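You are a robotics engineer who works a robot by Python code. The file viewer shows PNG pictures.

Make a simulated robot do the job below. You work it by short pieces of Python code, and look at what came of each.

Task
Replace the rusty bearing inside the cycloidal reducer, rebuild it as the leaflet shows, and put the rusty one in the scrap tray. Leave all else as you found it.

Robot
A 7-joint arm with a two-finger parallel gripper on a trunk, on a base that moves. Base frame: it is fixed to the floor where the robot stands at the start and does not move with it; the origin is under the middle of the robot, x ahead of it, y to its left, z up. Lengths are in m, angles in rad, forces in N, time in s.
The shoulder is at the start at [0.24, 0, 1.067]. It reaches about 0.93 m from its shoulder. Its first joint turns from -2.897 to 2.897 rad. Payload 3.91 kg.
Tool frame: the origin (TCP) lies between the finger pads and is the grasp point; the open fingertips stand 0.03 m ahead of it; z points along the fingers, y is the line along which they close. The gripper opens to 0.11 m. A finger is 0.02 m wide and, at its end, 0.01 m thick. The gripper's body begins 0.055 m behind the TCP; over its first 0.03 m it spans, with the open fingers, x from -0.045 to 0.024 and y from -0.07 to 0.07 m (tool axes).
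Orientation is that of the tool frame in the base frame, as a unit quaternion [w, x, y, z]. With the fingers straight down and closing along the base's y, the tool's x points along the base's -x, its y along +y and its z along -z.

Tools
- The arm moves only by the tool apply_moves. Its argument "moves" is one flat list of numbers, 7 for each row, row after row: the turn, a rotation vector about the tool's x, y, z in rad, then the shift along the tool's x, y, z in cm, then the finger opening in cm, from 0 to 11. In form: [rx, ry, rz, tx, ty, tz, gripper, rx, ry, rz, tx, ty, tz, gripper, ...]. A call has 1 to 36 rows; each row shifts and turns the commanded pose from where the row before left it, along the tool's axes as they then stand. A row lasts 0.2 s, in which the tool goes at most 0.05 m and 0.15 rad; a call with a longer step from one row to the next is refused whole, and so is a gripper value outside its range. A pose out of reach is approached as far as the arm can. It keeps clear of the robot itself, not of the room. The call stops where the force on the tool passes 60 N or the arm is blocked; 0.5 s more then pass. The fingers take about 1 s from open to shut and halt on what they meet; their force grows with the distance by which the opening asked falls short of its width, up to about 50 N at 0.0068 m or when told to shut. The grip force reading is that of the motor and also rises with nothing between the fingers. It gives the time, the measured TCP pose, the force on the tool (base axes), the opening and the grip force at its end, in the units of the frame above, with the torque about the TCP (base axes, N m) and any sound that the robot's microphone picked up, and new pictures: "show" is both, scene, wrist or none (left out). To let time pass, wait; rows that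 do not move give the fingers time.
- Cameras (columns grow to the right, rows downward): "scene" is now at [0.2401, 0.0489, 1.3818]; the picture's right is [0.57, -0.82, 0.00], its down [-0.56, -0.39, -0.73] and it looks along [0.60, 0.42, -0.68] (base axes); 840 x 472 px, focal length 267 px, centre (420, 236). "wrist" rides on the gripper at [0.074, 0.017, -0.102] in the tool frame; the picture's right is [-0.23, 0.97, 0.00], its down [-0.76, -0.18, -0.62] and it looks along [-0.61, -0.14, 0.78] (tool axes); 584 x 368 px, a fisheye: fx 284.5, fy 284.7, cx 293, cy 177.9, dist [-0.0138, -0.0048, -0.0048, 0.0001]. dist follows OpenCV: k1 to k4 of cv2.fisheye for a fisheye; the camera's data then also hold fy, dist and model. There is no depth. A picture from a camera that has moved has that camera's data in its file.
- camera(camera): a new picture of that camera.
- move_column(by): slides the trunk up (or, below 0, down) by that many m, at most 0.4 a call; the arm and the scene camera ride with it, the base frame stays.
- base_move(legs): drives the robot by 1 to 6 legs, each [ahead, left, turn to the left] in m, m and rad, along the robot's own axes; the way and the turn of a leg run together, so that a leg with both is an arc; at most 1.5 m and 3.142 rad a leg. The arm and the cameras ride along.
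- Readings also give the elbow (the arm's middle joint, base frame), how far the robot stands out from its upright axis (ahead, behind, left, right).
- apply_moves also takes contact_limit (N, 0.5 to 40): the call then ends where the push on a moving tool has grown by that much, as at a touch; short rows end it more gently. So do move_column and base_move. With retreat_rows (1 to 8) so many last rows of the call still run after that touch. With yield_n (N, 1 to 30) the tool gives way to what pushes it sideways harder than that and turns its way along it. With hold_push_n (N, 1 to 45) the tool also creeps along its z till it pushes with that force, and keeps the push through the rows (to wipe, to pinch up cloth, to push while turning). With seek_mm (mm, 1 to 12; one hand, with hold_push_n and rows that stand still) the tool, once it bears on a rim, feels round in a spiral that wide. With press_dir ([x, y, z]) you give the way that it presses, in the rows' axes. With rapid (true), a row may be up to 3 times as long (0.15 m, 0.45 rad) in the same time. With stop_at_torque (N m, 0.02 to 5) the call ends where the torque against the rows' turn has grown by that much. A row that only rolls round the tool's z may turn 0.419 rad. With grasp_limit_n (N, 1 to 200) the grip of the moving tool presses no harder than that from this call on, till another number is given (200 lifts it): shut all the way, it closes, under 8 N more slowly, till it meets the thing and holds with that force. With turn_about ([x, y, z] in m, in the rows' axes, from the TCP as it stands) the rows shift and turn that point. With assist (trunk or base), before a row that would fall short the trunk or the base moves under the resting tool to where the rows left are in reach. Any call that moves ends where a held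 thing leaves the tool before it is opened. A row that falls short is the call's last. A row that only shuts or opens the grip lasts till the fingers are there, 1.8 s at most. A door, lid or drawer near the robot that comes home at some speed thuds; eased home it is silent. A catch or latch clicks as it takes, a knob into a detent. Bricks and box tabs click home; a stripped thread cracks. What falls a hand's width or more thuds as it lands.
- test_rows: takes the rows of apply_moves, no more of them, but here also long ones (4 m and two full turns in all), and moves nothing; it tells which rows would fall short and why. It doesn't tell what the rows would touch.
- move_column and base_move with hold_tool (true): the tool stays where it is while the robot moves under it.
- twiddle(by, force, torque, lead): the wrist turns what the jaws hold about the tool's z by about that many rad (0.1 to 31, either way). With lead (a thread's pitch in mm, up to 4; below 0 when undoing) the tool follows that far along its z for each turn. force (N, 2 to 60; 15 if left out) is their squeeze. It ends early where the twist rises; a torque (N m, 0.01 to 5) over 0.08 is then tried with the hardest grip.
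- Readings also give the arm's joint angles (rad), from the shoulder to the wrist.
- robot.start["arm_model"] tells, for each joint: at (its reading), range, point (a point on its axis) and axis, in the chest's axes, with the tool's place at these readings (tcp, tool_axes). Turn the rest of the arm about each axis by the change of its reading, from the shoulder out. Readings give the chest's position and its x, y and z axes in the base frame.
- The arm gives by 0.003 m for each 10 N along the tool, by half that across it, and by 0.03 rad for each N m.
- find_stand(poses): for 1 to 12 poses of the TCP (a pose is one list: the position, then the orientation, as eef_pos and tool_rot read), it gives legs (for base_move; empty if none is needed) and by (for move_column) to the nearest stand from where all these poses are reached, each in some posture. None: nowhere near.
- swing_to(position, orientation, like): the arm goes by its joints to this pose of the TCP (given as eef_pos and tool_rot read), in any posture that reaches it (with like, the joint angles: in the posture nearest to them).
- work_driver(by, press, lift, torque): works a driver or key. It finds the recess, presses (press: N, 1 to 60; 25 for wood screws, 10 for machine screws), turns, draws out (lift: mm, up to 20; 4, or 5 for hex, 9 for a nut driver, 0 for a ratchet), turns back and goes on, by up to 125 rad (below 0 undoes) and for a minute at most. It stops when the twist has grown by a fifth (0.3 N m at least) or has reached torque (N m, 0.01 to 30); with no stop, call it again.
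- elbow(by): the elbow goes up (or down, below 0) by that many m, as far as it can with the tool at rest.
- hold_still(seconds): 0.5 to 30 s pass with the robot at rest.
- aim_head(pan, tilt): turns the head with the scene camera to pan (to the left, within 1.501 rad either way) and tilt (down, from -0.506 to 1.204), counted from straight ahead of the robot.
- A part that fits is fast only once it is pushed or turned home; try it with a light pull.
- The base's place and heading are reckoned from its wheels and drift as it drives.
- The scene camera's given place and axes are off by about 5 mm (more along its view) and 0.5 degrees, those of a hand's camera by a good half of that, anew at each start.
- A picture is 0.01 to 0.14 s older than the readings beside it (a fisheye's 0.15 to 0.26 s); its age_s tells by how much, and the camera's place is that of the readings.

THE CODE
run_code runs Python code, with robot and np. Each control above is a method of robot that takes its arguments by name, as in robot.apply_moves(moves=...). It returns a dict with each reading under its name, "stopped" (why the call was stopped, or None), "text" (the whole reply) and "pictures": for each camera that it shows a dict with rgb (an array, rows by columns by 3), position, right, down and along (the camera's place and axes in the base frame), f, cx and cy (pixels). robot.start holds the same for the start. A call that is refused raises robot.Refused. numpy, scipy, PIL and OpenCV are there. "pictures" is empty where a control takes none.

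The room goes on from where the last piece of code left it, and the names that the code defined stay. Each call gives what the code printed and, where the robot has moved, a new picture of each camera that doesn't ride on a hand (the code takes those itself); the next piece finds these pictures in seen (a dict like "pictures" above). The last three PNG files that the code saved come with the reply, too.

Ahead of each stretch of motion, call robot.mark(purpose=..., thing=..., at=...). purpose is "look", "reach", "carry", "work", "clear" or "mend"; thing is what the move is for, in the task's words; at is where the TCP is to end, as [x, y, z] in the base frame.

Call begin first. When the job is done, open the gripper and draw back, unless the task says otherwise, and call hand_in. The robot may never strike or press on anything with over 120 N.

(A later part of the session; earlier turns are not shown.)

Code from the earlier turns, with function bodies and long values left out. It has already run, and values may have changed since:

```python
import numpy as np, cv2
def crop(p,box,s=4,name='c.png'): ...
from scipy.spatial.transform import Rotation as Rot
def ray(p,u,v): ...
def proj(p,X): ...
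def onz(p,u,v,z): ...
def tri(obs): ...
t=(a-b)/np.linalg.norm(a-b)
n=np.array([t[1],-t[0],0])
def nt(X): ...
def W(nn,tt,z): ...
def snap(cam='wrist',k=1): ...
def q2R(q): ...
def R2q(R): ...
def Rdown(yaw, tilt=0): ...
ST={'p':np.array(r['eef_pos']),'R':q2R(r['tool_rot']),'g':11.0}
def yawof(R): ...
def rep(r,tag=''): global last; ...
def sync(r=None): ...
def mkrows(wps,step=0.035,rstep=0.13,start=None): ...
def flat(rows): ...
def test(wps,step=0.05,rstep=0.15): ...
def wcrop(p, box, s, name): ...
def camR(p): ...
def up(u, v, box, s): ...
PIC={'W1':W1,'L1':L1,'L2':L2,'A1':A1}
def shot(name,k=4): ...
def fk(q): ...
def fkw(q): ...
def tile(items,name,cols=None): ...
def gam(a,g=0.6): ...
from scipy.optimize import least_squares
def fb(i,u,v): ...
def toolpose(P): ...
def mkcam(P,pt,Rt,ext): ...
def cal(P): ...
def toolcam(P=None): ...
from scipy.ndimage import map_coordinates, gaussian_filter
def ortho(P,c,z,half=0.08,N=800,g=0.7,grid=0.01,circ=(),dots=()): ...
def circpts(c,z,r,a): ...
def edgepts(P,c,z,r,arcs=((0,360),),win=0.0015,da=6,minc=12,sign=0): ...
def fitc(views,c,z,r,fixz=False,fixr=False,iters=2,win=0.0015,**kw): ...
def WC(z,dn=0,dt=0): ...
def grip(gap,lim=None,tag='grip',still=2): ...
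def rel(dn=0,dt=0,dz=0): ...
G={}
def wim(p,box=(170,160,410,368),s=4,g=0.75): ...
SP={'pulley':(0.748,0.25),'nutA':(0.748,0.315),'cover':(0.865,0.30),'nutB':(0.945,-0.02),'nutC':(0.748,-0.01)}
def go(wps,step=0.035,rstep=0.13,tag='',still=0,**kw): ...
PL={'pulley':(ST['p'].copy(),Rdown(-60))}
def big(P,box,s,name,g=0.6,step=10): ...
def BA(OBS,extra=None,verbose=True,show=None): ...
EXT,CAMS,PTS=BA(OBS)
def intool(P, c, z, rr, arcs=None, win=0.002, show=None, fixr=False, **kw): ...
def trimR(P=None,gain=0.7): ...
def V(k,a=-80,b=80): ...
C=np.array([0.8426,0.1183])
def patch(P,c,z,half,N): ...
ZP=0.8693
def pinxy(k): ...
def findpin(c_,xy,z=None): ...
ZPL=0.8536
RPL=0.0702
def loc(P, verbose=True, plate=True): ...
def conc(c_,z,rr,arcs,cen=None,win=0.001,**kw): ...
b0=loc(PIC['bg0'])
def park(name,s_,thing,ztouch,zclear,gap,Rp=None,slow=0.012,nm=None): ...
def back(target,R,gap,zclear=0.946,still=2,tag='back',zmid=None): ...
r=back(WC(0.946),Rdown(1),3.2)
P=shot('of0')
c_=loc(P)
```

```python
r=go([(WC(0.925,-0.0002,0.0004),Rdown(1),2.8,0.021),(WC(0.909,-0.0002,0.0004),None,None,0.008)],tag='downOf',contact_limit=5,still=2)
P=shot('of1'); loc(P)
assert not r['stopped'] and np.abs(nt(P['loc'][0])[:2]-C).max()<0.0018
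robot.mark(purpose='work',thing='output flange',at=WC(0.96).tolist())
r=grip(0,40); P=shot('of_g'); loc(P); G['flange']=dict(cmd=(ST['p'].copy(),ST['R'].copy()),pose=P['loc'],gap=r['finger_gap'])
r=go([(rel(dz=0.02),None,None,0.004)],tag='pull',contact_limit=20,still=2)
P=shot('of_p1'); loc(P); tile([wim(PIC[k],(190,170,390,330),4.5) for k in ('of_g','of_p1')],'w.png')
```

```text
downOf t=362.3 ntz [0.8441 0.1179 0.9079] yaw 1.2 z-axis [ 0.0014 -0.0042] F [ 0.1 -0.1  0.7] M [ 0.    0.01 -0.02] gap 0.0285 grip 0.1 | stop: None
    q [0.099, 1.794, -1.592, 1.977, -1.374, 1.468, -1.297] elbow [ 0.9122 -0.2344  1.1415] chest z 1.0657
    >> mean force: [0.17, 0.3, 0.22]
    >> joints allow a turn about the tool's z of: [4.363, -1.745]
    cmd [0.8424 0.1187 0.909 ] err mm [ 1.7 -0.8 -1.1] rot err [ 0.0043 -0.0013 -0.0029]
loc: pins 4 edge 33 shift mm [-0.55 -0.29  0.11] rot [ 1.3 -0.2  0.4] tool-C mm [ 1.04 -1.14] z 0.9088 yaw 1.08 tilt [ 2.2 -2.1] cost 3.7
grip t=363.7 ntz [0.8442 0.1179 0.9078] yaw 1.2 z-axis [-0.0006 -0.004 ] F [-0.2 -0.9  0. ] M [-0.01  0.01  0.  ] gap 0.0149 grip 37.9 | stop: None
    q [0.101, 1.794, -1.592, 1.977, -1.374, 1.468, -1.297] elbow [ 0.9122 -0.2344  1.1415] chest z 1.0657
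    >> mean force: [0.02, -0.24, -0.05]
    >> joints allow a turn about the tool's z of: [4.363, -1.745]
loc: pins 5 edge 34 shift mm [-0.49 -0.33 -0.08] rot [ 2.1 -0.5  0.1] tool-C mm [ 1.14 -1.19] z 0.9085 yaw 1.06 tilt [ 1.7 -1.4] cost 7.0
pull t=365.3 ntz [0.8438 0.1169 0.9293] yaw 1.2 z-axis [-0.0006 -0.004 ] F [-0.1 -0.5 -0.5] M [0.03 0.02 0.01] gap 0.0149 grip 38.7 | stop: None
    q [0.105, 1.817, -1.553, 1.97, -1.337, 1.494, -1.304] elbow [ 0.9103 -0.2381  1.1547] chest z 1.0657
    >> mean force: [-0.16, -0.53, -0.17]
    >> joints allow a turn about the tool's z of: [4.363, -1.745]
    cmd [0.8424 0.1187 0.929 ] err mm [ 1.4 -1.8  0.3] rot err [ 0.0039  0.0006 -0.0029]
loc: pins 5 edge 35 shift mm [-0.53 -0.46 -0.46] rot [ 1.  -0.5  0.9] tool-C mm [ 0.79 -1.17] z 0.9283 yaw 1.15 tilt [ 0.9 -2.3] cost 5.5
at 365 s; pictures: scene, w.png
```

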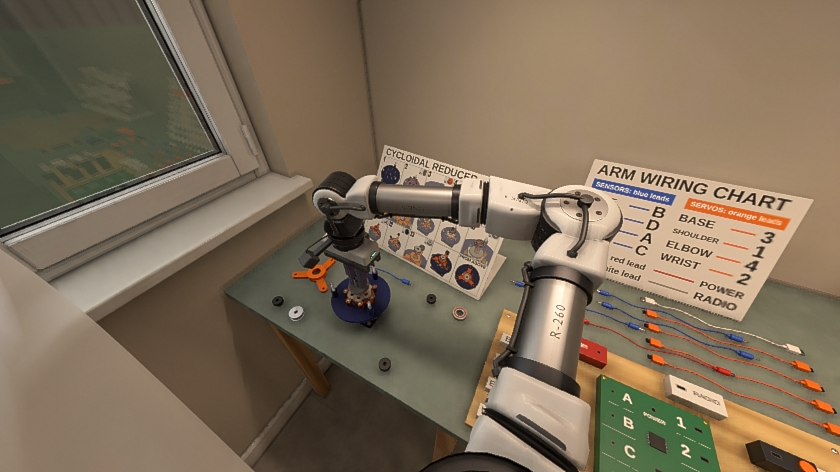

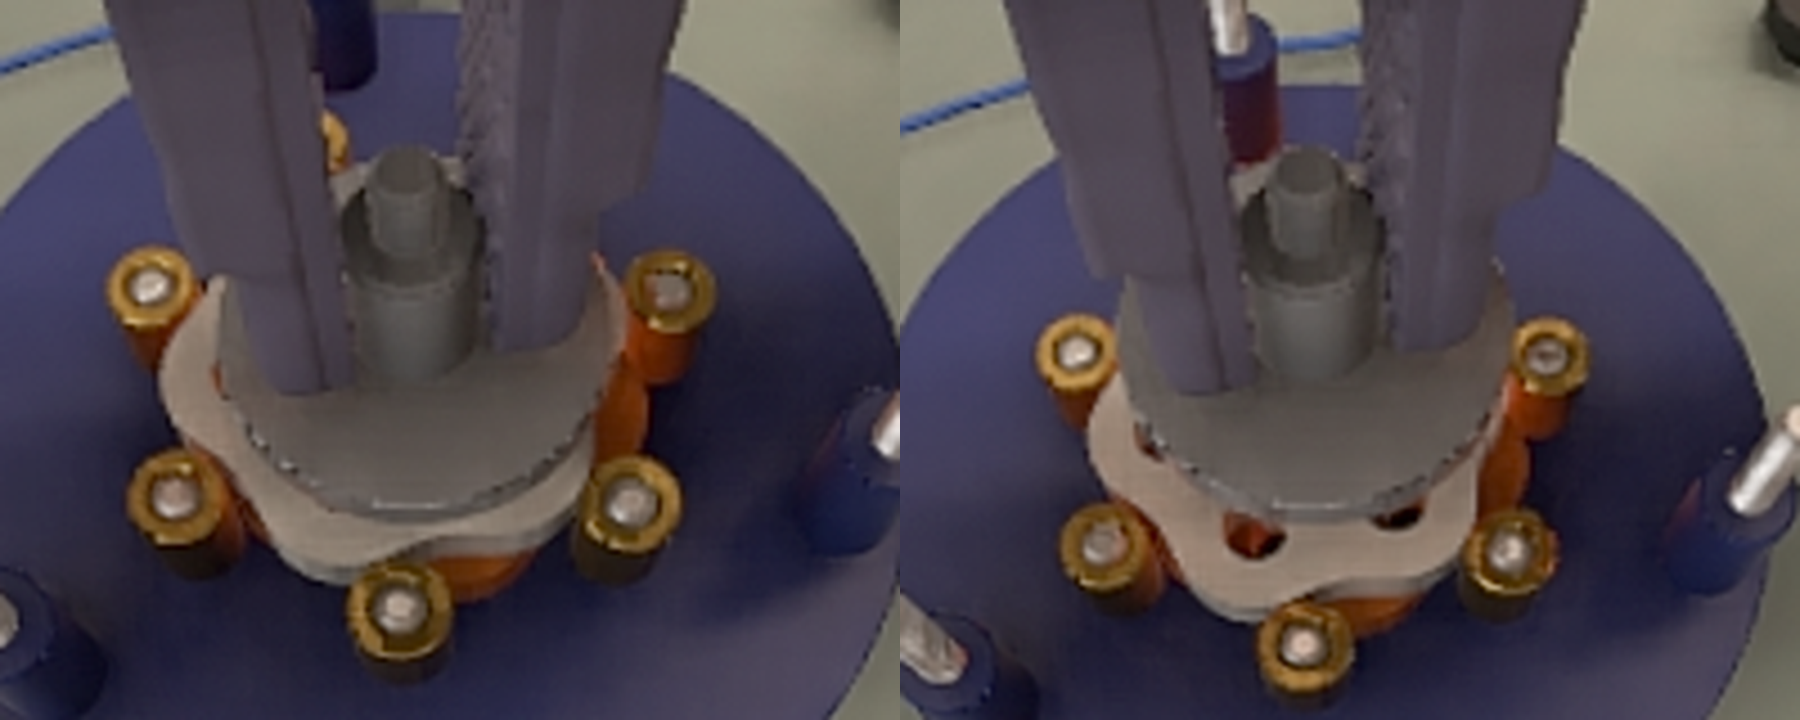

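```python
park('flange',(0.845,-0.035),'output flange',0.851,0.962,2.8,slow=0.006)
robot.mark(purpose='reach',thing='white cycloid disc',at=WC(0.90).tolist())
r=back(WC(0.94),Rdown(1),7.5,zclear=0.946)
P=shot('d20',8); c_=loc(P); tile([wim(PIC['flange_rel'],(190,170,390,350),4),wim(P,(190,170,390,350),4)],'w.png')
ortho(c_,C,0.869,0.045,1100).save('a.png')
```

```text
carry t=368.4 ntz [ 0.8454 -0.0383  0.8573] yaw 1.2 z-axis [-0.0003 -0.002 ] F [-0.   1.2 -0.1] M [-0.02 -0.   -0.02] gap 0.0149 grip 38.6 | stop: None
    q [0.553, 1.712, -1.644, 2.339, -1.518, 1.422, -1.386] elbow [ 0.8822 -0.3929  1.1132] chest z 1.0657
    >> joints allow a turn about the tool's z of: [4.363, -1.571]
    cmd [ 0.845 -0.035  0.859] err mm [ 0.4 -3.3 -1.7] rot err [ 0.002   0.0003 -0.0029]
touch t=369.8 ntz [ 0.8455 -0.0363  0.8519] yaw 1.2 z-axis [ 0.0017 -0.0023] F [0.6 0.6 1. ] M [0.03 0.03 0.01] gap 0.0149 grip 38.7 | stop: stopped in row 5: the force on the tool changed by as much as was asked; the commanded pose now lies on the row's line, as far along as the tool got
    q [0.55, 1.709, -1.656, 2.337, -1.531, 1.417, -1.382] elbow [ 0.8852 -0.3913  1.1102] chest z 1.0656
    >> joints allow a turn about the tool's z of: [4.363, -1.571]
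    >> stopped in row 5: the force on the tool changed by as much as was asked; the commanded pose now lies on the row's line, as far along as the tool got
    cmd [ 0.845  -0.035   0.8519] err mm [ 0.5 -1.3  0. ] rot err [ 0.0023 -0.0016 -0.0029]
open t=370.5 ntz [ 0.8455 -0.0364  0.8519] yaw 1.2 z-axis [-0.0006 -0.004 ] F [0.3 0.2 0. ] M [-0.01  0.06  0.  ] gap 0.0283 grip 0.1 | stop: None
    q [0.55, 1.709, -1.656, 2.337, -1.531, 1.417, -1.382] elbow [ 0.8852 -0.3913  1.1102] chest z 1.0657
    >> mean force: [-0.13, -0.08, 0.08]
    >> joints allow a turn about the tool's z of: [4.363, -1.571]
back t=372.7 ntz [0.8436 0.1172 0.9403] yaw 1.1 z-axis [-0.0045 -0.0034] F [-0.6 -0.6 -0.9] M [ 0.   -0.02  0.02] gap 0.0749 grip 0.1 | stop: None
    q [0.108, 1.827, -1.531, 1.96, -1.312, 1.513, -1.312] elbow [ 0.9103 -0.2338  1.1602] chest z 1.0657
    >> mean force: [0.28, 0.34, 0.28]
    >> joints allow a turn about the tool's z of: [4.363, -1.745]
    cmd [0.8426 0.1183 0.94  ] err mm [ 1.  -1.1  0.3] rot err [ 0.0033  0.0046 -0.0009]
loc: pins 7 edge 37 shift mm [ 0.44 -0.91 -0.12] rot [ 0.1 -0.2  1.3] tool-C mm [ 1.9  -2.31] z 0.9408 yaw 1.15 tilt [-2.8 -3.6] cost 4.2
at 373 s; pictures: scene, w.png, a.png
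```

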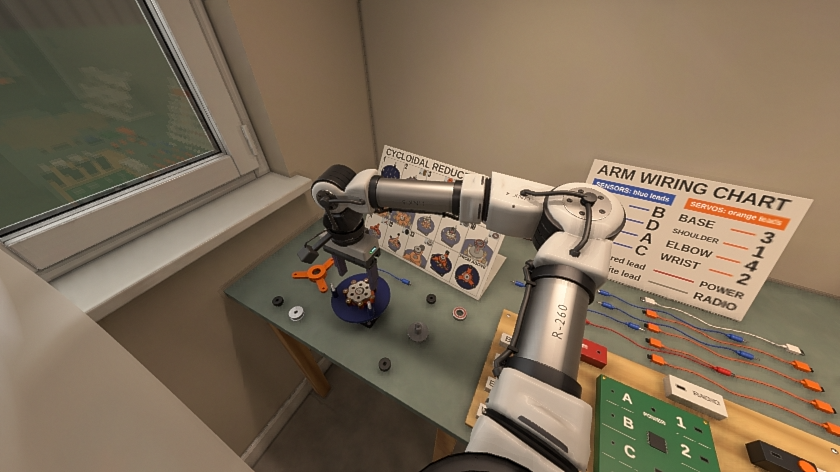

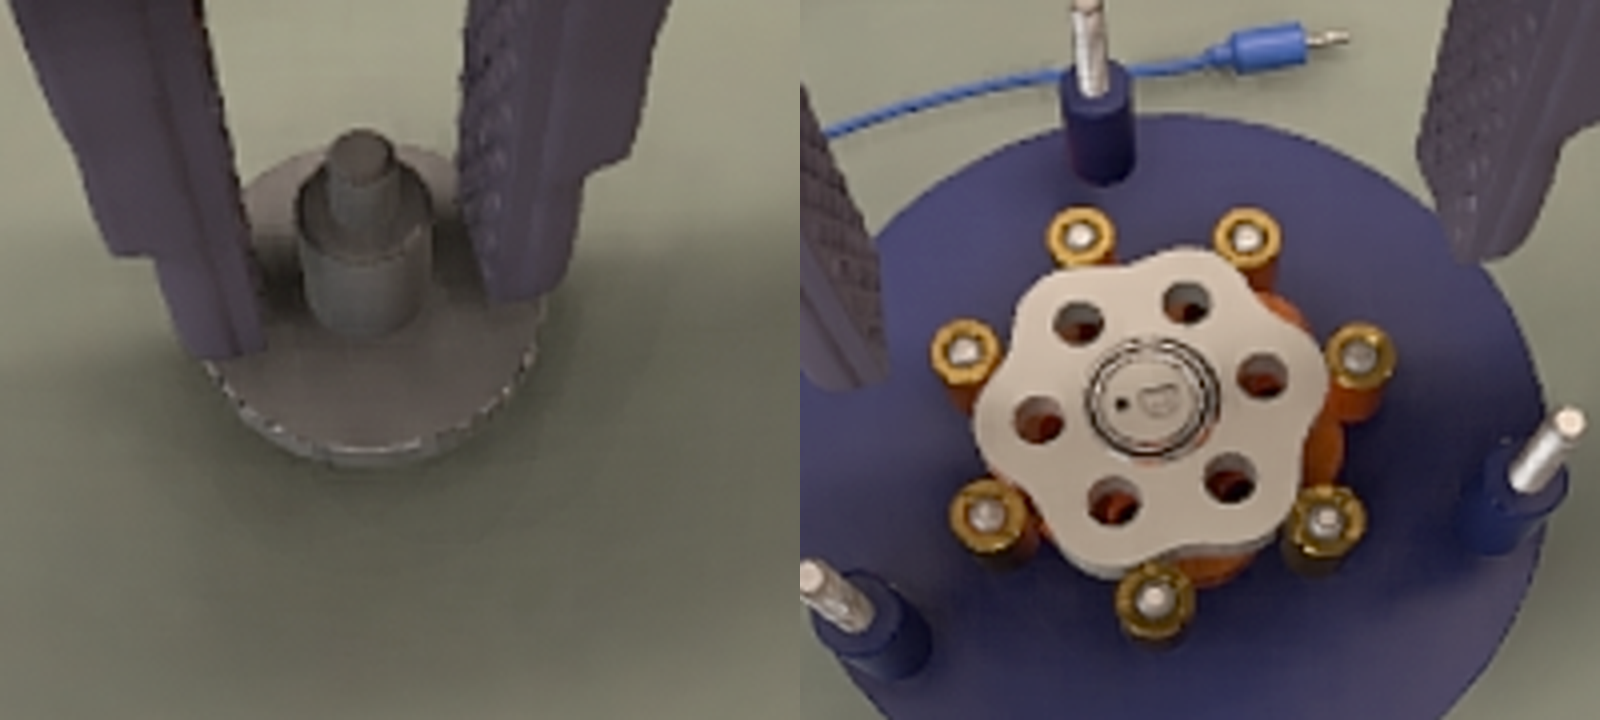

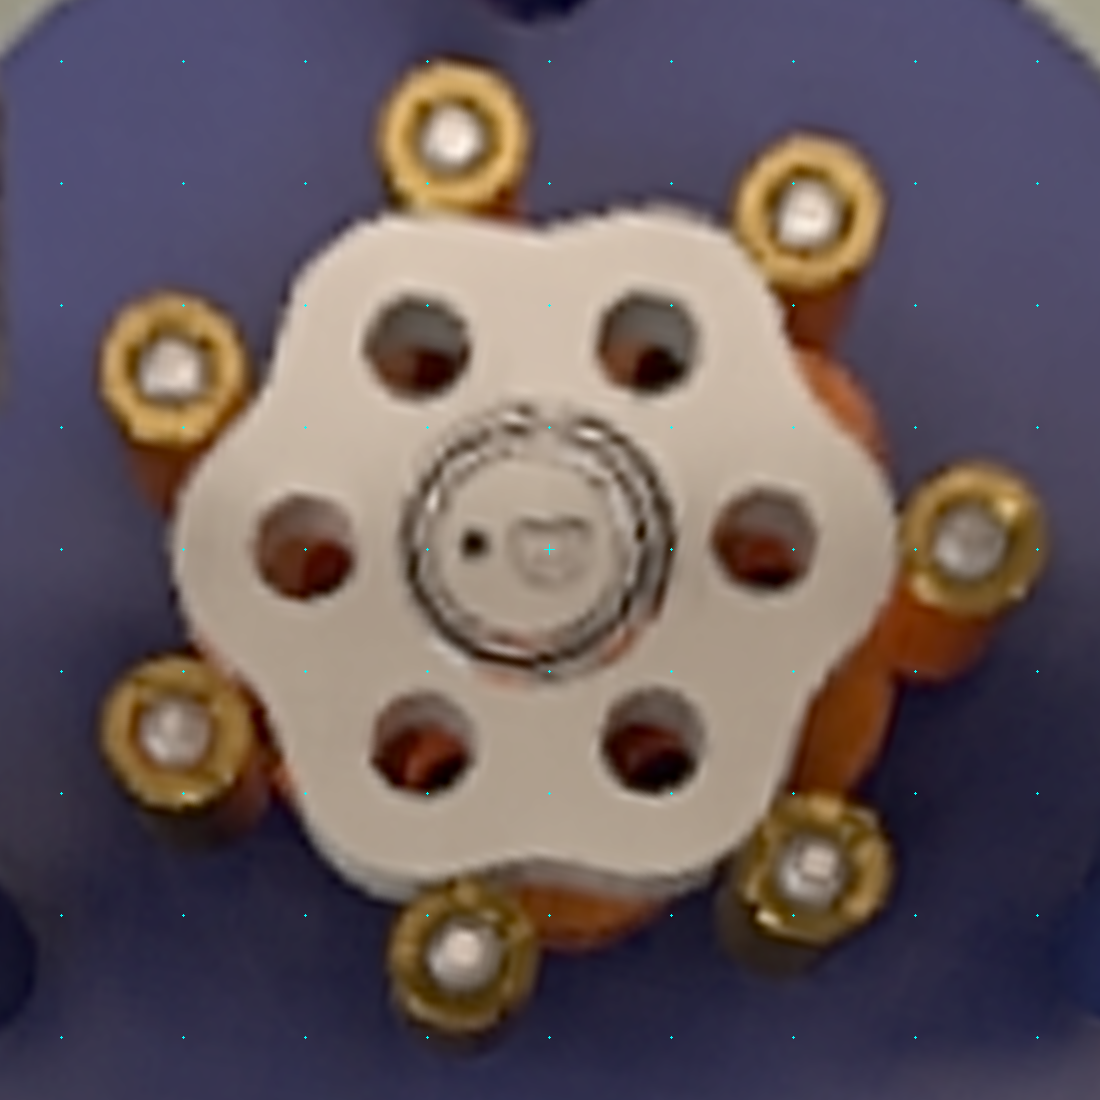

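```python
d20=mkcam(PIC['d20'],*PIC['d20']['loc'],EXT)
big(PIC['d20'],(240,235,315,305),14,'b.png',g=0.9)
def holes(c_,cen,z,ang,R=0.0188,r=0.0042,ks=range(6)):
    H=[]
    for k in ks:
        a=np.radians(ang+60*k); c0=np.array(cen)+R*np.array([np.cos(a),np.sin(a)]); x=np.array([*c0,r])
        for it in range(3):
            e=edgepts(c_,x[:2],z,x[2],win=0.0012,da=15,sign=1,minc=6)
            if len(e)<10: break
            Q=np.array([nt(onz(c_,*uv,z))[:2] for uv in e])
            x=least_squares(lambda y:np.r_[(np.linalg.norm(Q-y[:2],axis=1)-y[2])/.0002,(y[2]-r)/.0002],x,loss='cauchy',x_scale=1e-3).x
        else: H.append((a,*x))
    H=np.array(H)
    s=least_squares(lambda y:(np.c_[y[0]+y[3]*np.cos(H[:,0]+y[2]),y[1]+y[3]*np.sin(H[:,0]+y[2])]-H[:,1:3]).ravel()/.0002,[*cen,0,R],loss='soft_l1',x_scale=[1e-3,1e-3,.05,1e-3])
    y=s.x; print('holes',len(H),'centre',y[:2],'-C mm',((y[:2]-C)*1e3).round(2),'ang %.2f R %.4f r %.4f rms %.2f'%(ang+np.degrees(y[2]),y[3],H[:,3].mean(),s.fun.std()*.2)); return y[:2],ang+np.degrees(y[2]),y[3]
cw,aw,Rh=holes(d20,C+[0,0.0013],0.870,30.75)
def outline(c_,cen,z,angs,r0=0.022,r1=0.033,ch=lambda im:im[...,2]):
    o=[];img=ch(c_['rgb'].astype(float));rs=np.arange(r0,r1,0.0001)
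    for a in np.radians(angs):
        uv=proj(c_,W(*cen,z)+rs[:,None]*(np.cos(a)*n+np.sin(a)*t)); pr=gaussian_filter(map_coordinates(img,[uv[:,1],uv[:,0]],order=1),3); o.append(rs[np.gradient(pr).argmin()])
    return np.array(o)
an=np.arange(-90,91,5); print(np.c_[an,outline(d20,cw,0.870,aw-30+an,r0=0.024)*1e3].T.round(1))
for k in range(7): fitc([(d20,((-80,80),))],pinxy(k),ZP,0.006,fixz=True,win=0.001)
```

```text
holes 6 centre [0.8427 0.1196] -C mm [0.06 1.25] ang 30.85 R 0.0187 r 0.0043 rms 0.03
[[-90.  -85.  -80.  -75.  -70.  -65.  -60.  -55.  -50.  -45.  -40.  -35.  -30.  -25.  -20.  -15.  -10.   -5.    0.    5.   10.   15.   20.   25.   30.   35.
   40.   45.   50.   55.   60.   65.   70.   75.   80.   85.   90. ]
 [ 29.3  29.3  28.7  27.9  26.4  26.   25.6  26.   26.6  28.   28.6  29.3  29.4  29.3  28.3  27.9  27.   26.3  25.4  26.   26.7  27.7  28.3  29.2  29.7  29.2
   29.   27.9  27.   25.8  25.5  25.8  26.8  27.9  28.6  29.1  29.4]]
circle [0.8767 0.1262 0.8693 0.0054] n [27] med err mm 0.04
circle [0.8576 0.1492 0.8693 0.0056] n [27] med err mm 0.06
circle [0.8278 0.1487 0.8693 0.0059] n [27] med err mm 0.16
circle [0.811  0.1252 0.8693 0.0054] n [22] med err mm 0.16
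circle [0.816  0.0969 0.8693 0.0063] n [27] med err mm 0.16
circle [0.8432 0.0837 0.8693 0.0059] n [27] med err mm 0.03
circle [0.8705 0.0971 0.8693 0.0055] n [27] med err mm 0.13
at 373 s; pictures: b.png
```

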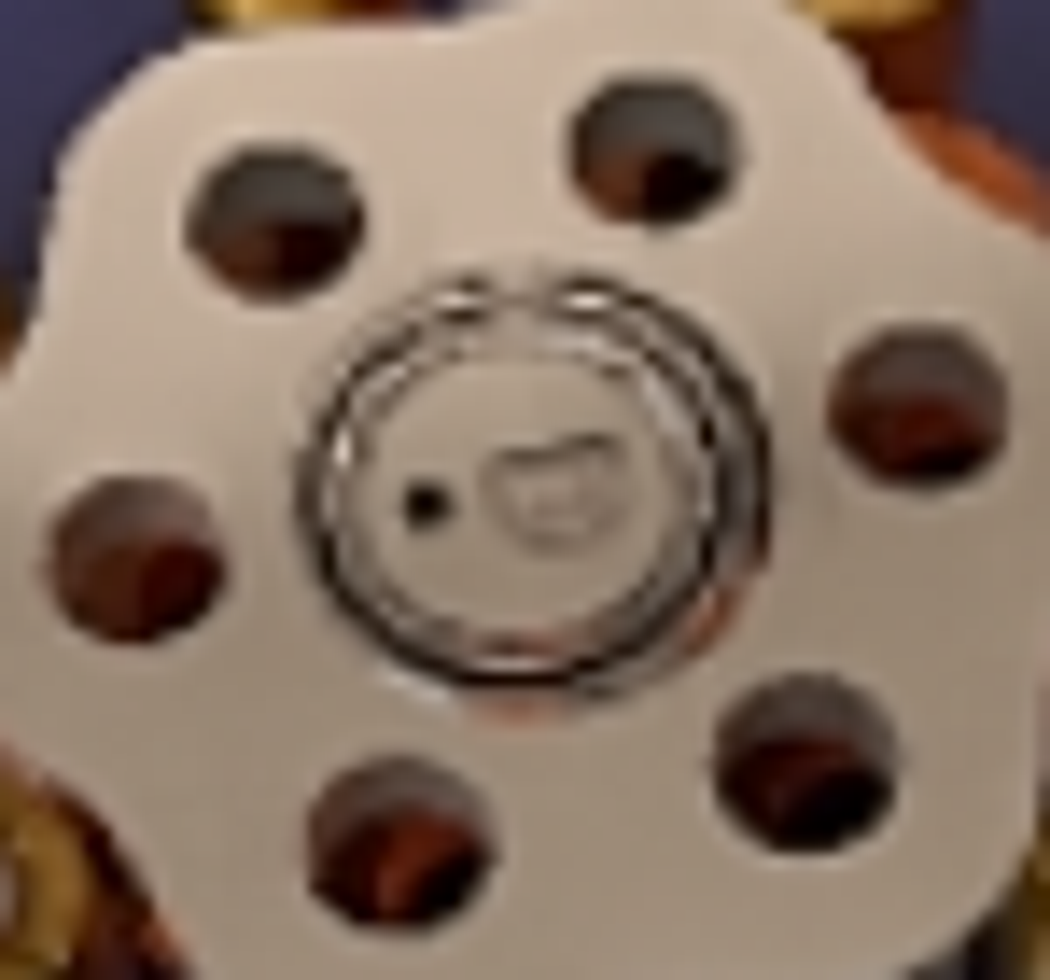

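```python
KT=np.array([-0.01,0,0.03])
def tcpK(K,R): return np.array(K)-R@KT
RW=Rdown(-89.15,-25)
KW=lambda z,dn=0,dt=0: WC(z,0.0002+dn,-0.0105+dt)
pre=tcpK(KW(0.884),RW); print(nt(pre))
wps=[(WC(0.945,0,-0.005),Rdown(-45,-10),6.6),(tcpK(KW(0.905),RW),RW,6.2),(pre,None,None,0.021)]
test(wps)
test(wps[:2]+[(tcpK(W(0.865,-0.145,0.92),RW),RW),(tcpK(W(0.865,-0.145,0.802),RW),RW)])
```

```text
[0.8429 0.1042 0.9154]
13 every row is in reach
21 every row is in reach
at 373 s; pictures: scene
```

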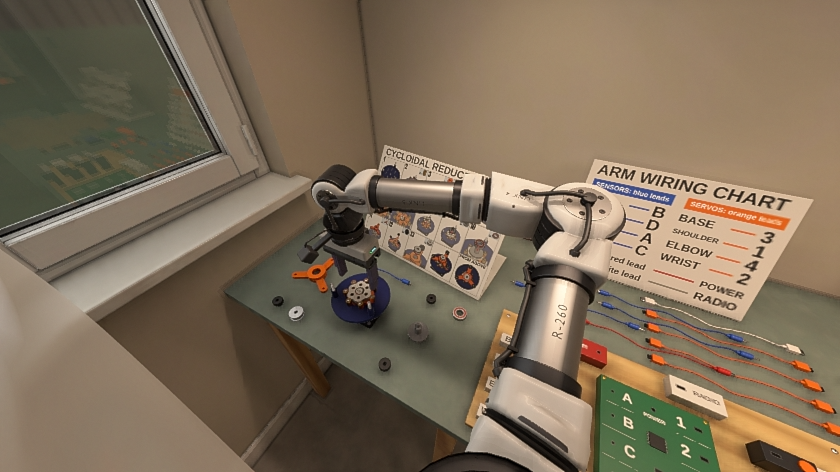

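```python
robot.mark(purpose='reach',thing='white cycloid disc',at=tcpK(KW(0.865),RW).tolist())
r=go(wps,tag='preW',still=2)
P=shot('d21',6); c_=loc(P)
def Kof(P):
    p,R=P['loc']; k=nt(p+R@KT); print('corner - C mm',((k[:2]-C)*1e3).round(2),'z %.4f'%k[2],'finger level diff mm %.2f'%(R[2,1]*54)); return k
Kof(P); holes(c_,cw,0.870,aw)
wim(P,(150,170,430,368),5.5).save('w.png')
```

```text
preW t=376.3 ntz [0.844  0.1034 0.915 ] yaw -89.0 z-axis [-0.0056  0.4195] F [ 0.4 -0.5  0.2] M [ 0.04 -0.02 -0.01] gap 0.0618 grip 0.1 | stop: None
    q [0.396, 1.836, -1.595, 2.227, -1.487, 0.97, 0.265] elbow [ 0.8974 -0.3379  1.1582] chest z 1.0656
    >> mean force: [0.03, 0.22, -0.11]
    >> joints allow a turn about the tool's z of: [2.793, -3.142]
    cmd [0.8429 0.1042 0.9154] err mm [ 1.1 -0.8 -0.4] rot err [-0.0006 -0.0034 -0.0036]
loc: pins 6 edge 30 shift mm [-0.32 -0.56  1.02] rot [-0.5  0.2 -1.5] tool-C mm [  1.19 -16.1 ] z 0.9158 yaw -89.08 tilt [ -4.9 418.9] cost 5.3
corner - C mm [  1.2  -12.62] z 0.8844 finger level diff mm 0.11
holes 6 centre [0.8427 0.1195] -C mm [0.05 1.22] ang 30.84 R 0.0186 r 0.0043 rms 0.02
at 376 s; pictures: scene, w.png
```

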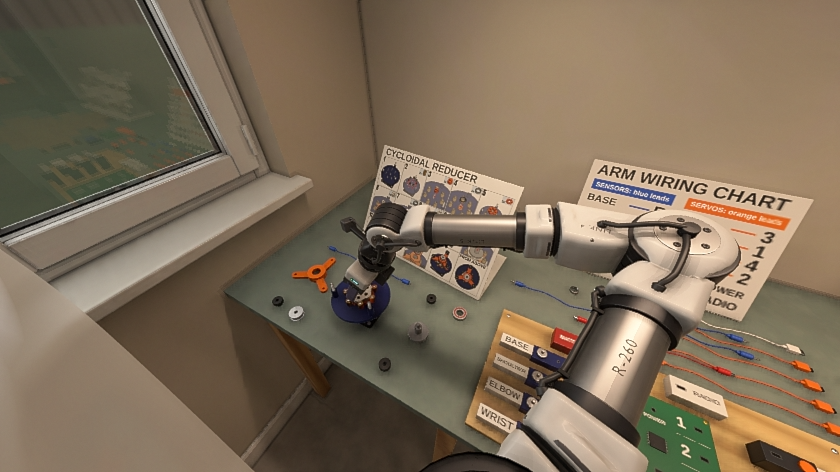

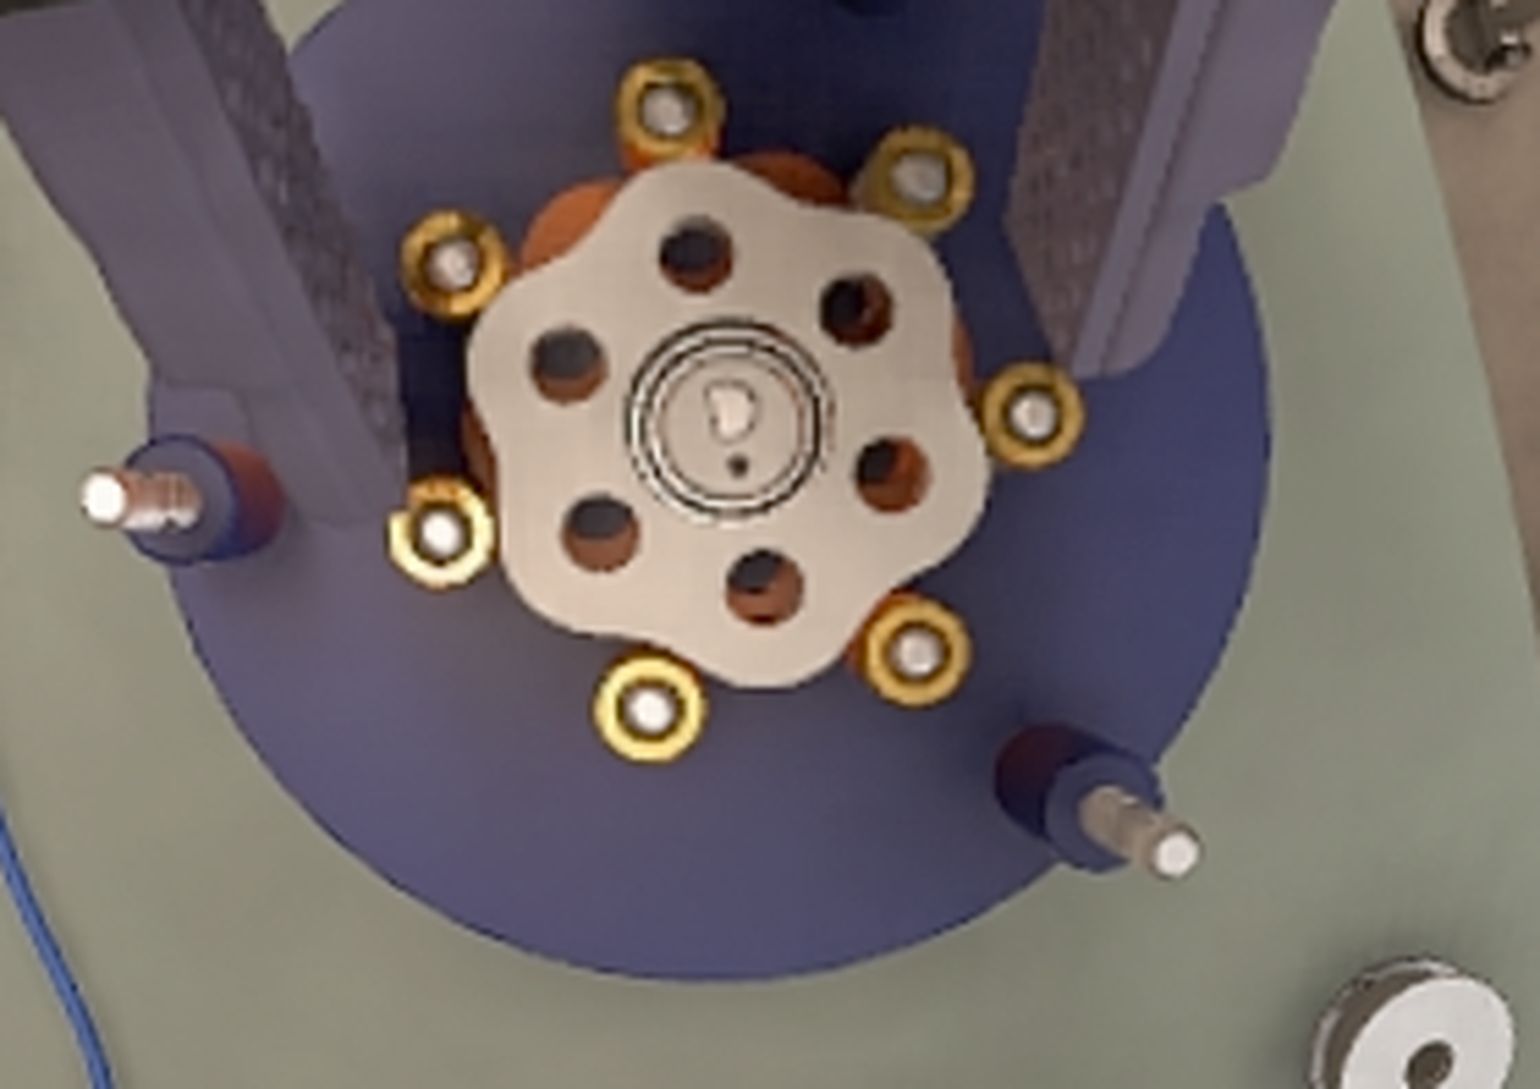

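```python
o=(-0.0011,0.0021)
r=go([(tcpK(KW(0.873,*o),RW),RW,6.0,0.006),(tcpK(KW(0.8622,*o),RW),None,None,0.0012)],tag='downW',contact_limit=2.5)
r=rep(robot.hold_still(seconds=0.5))
P=shot('d22',6); c_=loc(P); Kof(P); holes(c_,cw,0.870,aw)
wim(P,(170,170,410,340),6).save('w.png')
```

```text
downW t=379.2 ntz [0.8425 0.1058 0.8964] yaw -88.9 z-axis [-0.0059  0.4197] F [-0.6  0.1  0.3] M [-0.02 -0.    0.  ] gap 0.0599 grip 0.1 | stop: stopped in row 11: the force on the tool changed by as much as was asked; the commanded pose now lies on the row's line, as far along as the tool got
    q [0.377, 1.817, -1.644, 2.229, -1.543, 0.946, 0.29] elbow [ 0.9001 -0.3325  1.1503] chest z 1.0656
    >> joints allow a turn about the tool's z of: [2.793, -3.142]
    >> stopped in row 11: the force on the tool changed by as much as was asked; the commanded pose now lies on the row's line, as far along as the tool got
    cmd [0.8418 0.1063 0.8964] err mm [ 0.7 -0.4  0. ] rot err [-0.0003 -0.0031 -0.0051]
 t=379.7 ntz [0.8425 0.1058 0.8964] yaw -88.9 z-axis [-0.0059  0.4197] F [-0.5  0.8  0.7] M [ 0.03 -0.01 -0.01] gap 0.0598 grip 0.1 | stop: None
    q [0.377, 1.817, -1.644, 2.229, -1.541, 0.946, 0.29] elbow [ 0.9001 -0.3325  1.1503] chest z 1.0657
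    >> mean force: [-0.08, 0.25, 0.2]
loc: pins 5 edge 21 shift mm [-0.6   0.33 -0.27] rot [-0.2  0.6 -0.7] tool-C mm [ -0.35 -13.01] z 0.8963 yaw -88.97 tilt [ -6.  418.1] cost 4.5
corner - C mm [-0.36 -9.55] z 0.8649 finger level diff mm 0.09
holes 6 centre [0.8427 0.1195] -C mm [0.11 1.18] ang 30.88 R 0.0187 r 0.0043 rms 0.04
at 380 s; pictures: scene, w.png
```

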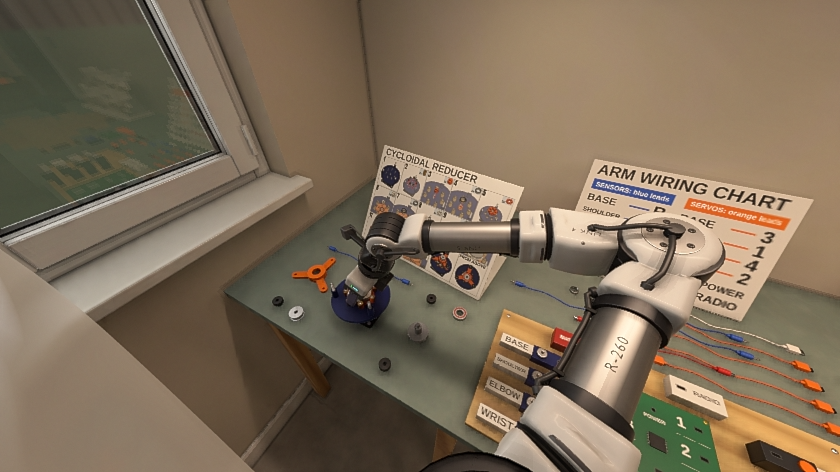

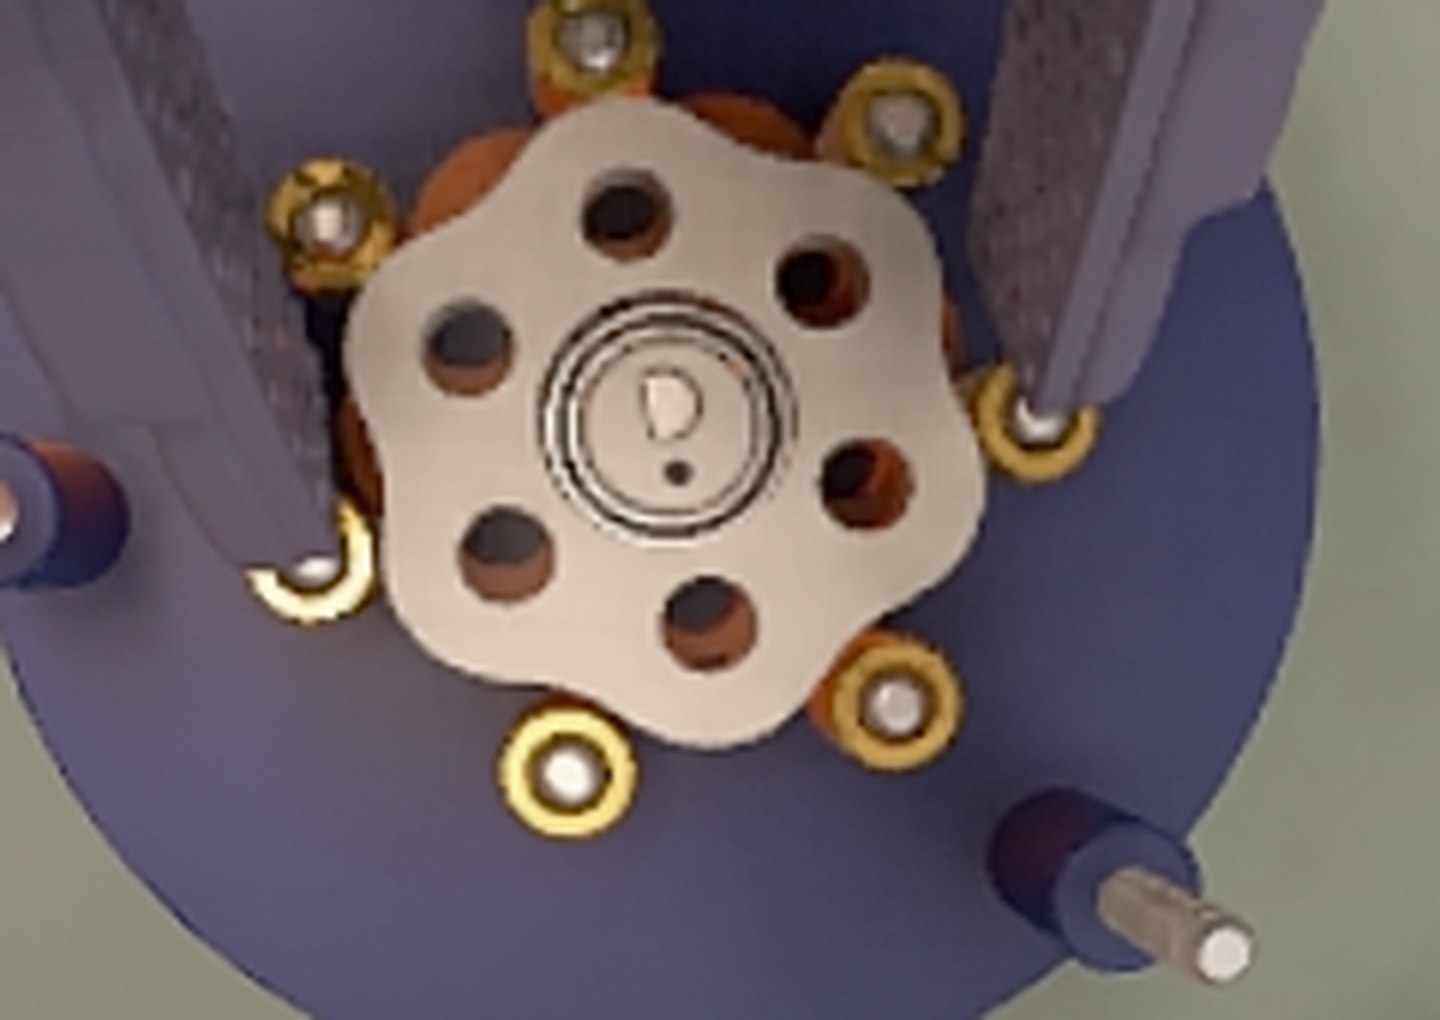

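```python
robot.mark(purpose='work',thing='white cycloid disc',at=tcpK(KW(0.92),RW).tolist())
r=grip(0,30); P=shot('d2_g',6); c_=loc(P); Kof(P); holes(c_,cw,0.870,aw)
G['white']=dict(cmd=(ST['p'].copy(),ST['R'].copy()),pose=P['loc'],gap=r['finger_gap'])
r=go([(rel(dz=0.011),None,None,0.002)],tag='pull',contact_limit=12,still=2)
P=shot('d2_p1',6); c_=loc(P); Kof(P); tile([wim(PIC[k],(190,170,390,330),4.5) for k in ('d2_g','d2_p1')],'w.png')
```

```text
grip t=381.0 ntz [0.8425 0.1058 0.8964] yaw -88.9 z-axis [-0.0059  0.4197] F [-0.3  0.1  0.5] M [ 0.02 -0.03  0.04] gap 0.0529 grip 28.1 | stop: None
    q [0.377, 1.817, -1.644, 2.229, -1.541, 0.946, 0.29] elbow [ 0.9001 -0.3325  1.1503] chest z 1.0657
    >> mean force: [-0.13, 0.07, 0.09]
    >> joints allow a turn about the tool's z of: [2.793, -3.142]
loc: pins 4 edge 22 shift mm [-0.63  0.28 -0.24] rot [-0.1  0.2 -1.8] tool-C mm [ -0.36 -13.02] z 0.8963 yaw -89.04 tilt [ -5.1 417.9] cost 3.4
corner - C mm [-0.36 -9.56] z 0.8649 finger level diff mm 0.11
holes 6 centre [0.8423 0.1195] -C mm [-0.28  1.22] ang 30.60 R 0.0187 r 0.0043 rms 0.02
pull t=382.8 ntz [0.8433 0.1054 0.9072] yaw -88.9 z-axis [-0.0044  0.4208] F [-0.5  0.6 -0.5] M [0.02 0.   0.02] gap 0.0529 grip 28.1 | stop: None
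    q [0.384, 1.829, -1.616, 2.229, -1.511, 0.96, 0.279] elbow [ 0.8961 -0.3326  1.1546] chest z 1.0657
    >> mean force: [0.01, -0.84, -0.29]
    >> joints allow a turn about the tool's z of: [2.793, -3.142]
    cmd [0.8418 0.1063 0.9074] err mm [ 1.5 -0.9 -0.2] rot err [-0.0019 -0.002  -0.0055]
loc: pins 2 edge 23 shift mm [-0.43 -0.37  0.21] rot [-0.3  0.2 -0.2] tool-C mm [ -0.01 -13.87] z 0.9075 yaw -89.04 tilt [ -4.4 419.7] cost 2.4
corner - C mm [  0.02 -10.36] z 0.8761 finger level diff mm 0.16
at 383 s; pictures: scene, w.png
```

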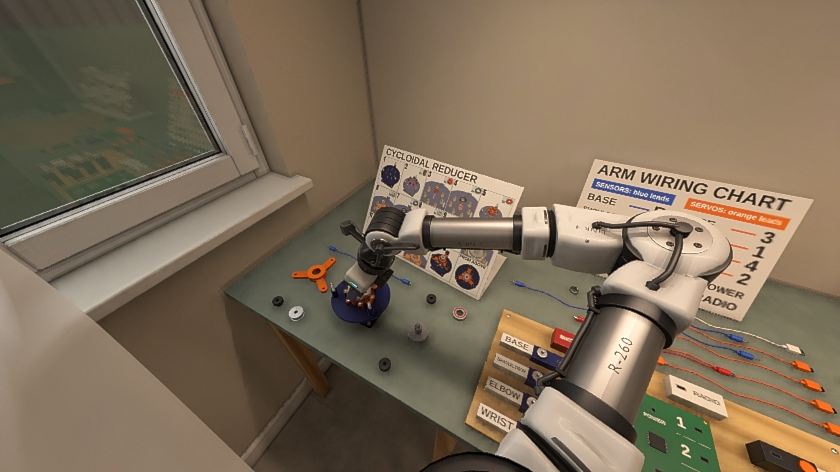

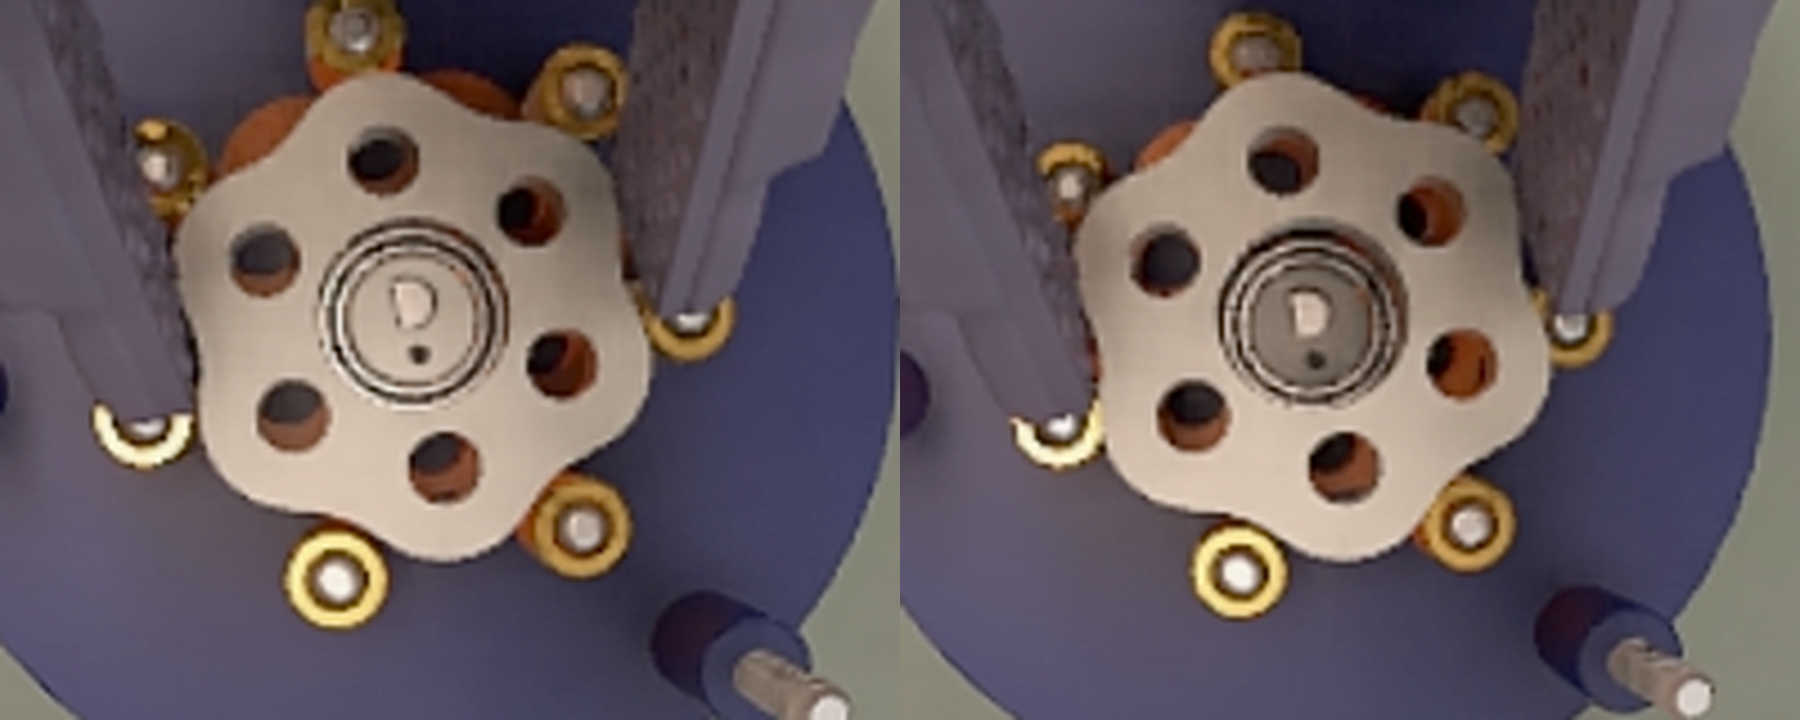

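```python
park('white',(0.865,-0.149),'white cycloid disc',0.8335,0.944,6.2,slow=0.004)
robot.mark(purpose='reach',thing='upper small bearing',at=WC(0.895).tolist())
p0=nt(ST['p'])
r=go([(W(*p0[:2],p0[2]+0.035),None),(W(0.862,-0.12,0.93),Rdown(-89,-20),3.2),(W(0.845,0.09,0.946),Rdown(-89.15)),(WC(0.93,0,0.002),None)],tag='back',still=2)
P=shot('b20',8); c_=loc(P); tile([wim(PIC['white_rel'],(190,170,390,350),4),wim(P,(190,170,390,350),4)],'w.png')
ortho(c_,C,0.862,0.045,1100).save('a.png')
```

```text
carry t=386.5 ntz [ 0.8644 -0.1506  0.8426] yaw -89.0 z-axis [-0.0067  0.4209] F [ 0.6 -0.1  0.3] M [ 0.02  0.   -0.01] gap 0.0529 grip 28.9 | stop: None
    q [1.225, 1.59, -1.709, 2.454, -1.499, 1.065, -0.408] elbow [ 0.7167 -0.5614  1.0675] chest z 1.0657
    >> joints allow a turn about the tool's z of: [3.665, -2.443]
    cmd [ 0.865  -0.149   0.8415] err mm [-0.6 -1.6  1.1] rot err [ 0.0005 -0.0018 -0.0033]
touch t=388.2 ntz [ 0.8666 -0.149   0.8348] yaw -89.0 z-axis [-0.0056  0.4195] F [-0.5 -0.6  0.7] M [ 0.02  0.04 -0.01] gap 0.0529 grip 28.4 | stop: stopped in row 6: the force on the tool changed by as much as was asked; the commanded pose now lies on the row's line, as far along as the tool got
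    q [1.22, 1.583, -1.73, 2.452, -1.522, 1.056, -0.405] elbow [ 0.7163 -0.5592  1.0661] chest z 1.0656
    >> joints allow a turn about the tool's z of: [3.665, -2.443]
    >> stopped in row 6: the force on the tool changed by as much as was asked; the commanded pose now lies on the row's line, as far along as the tool got
    cmd [ 0.865  -0.149   0.8348] err mm [1.6 0.  0. ] rot err [-0.0006 -0.0034 -0.0036]
open t=389.2 ntz [ 0.8666 -0.149   0.8348] yaw -89.0 z-axis [-0.0056  0.4195] F [ 0.2 -1.2  0.2] M [-0.02  0.01  0.01] gap 0.0619 grip 0.0 | stop: None
    q [1.22, 1.583, -1.73, 2.452, -1.52, 1.056, -0.405] elbow [ 0.7163 -0.5592  1.0661] chest z 1.0657
    >> mean force: [-0.15, -0.36, -0.08]
    >> joints allow a turn about the tool's z of: [3.665, -2.443]
back t=392.2 ntz [0.8455 0.121  0.9299] yaw -89.1 z-axis [-0.0028  0.0004] F [0.5 0.3 0.4] M [-0.01 -0.01  0.01] gap 0.0318 grip 0.0 | stop: None
    q [0.101, 1.88, -1.593, 1.962, -1.29, 1.433, 0.248] elbow [ 0.9068 -0.2372  1.1739] chest z 1.0653
    >> mean force: [-0.45, 0.43, -0.24]
    >> joints allow a turn about the tool's z of: [2.793, -3.316]
    cmd [0.8426 0.1203 0.93  ] err mm [ 2.9  0.7 -0.1] rot err [ 0.0028  0.0005 -0.0016]
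loc: pins 4 edge 37 shift mm [-1.   -0.99  0.57] rot [-0.8 -0.2  0.3] tool-C mm [1.64 0.5 ] z 0.9309 yaw -89.06 tilt [-2.9 -0.6] cost 3.5
at 392 s; pictures: scene, w.png, a.png
```

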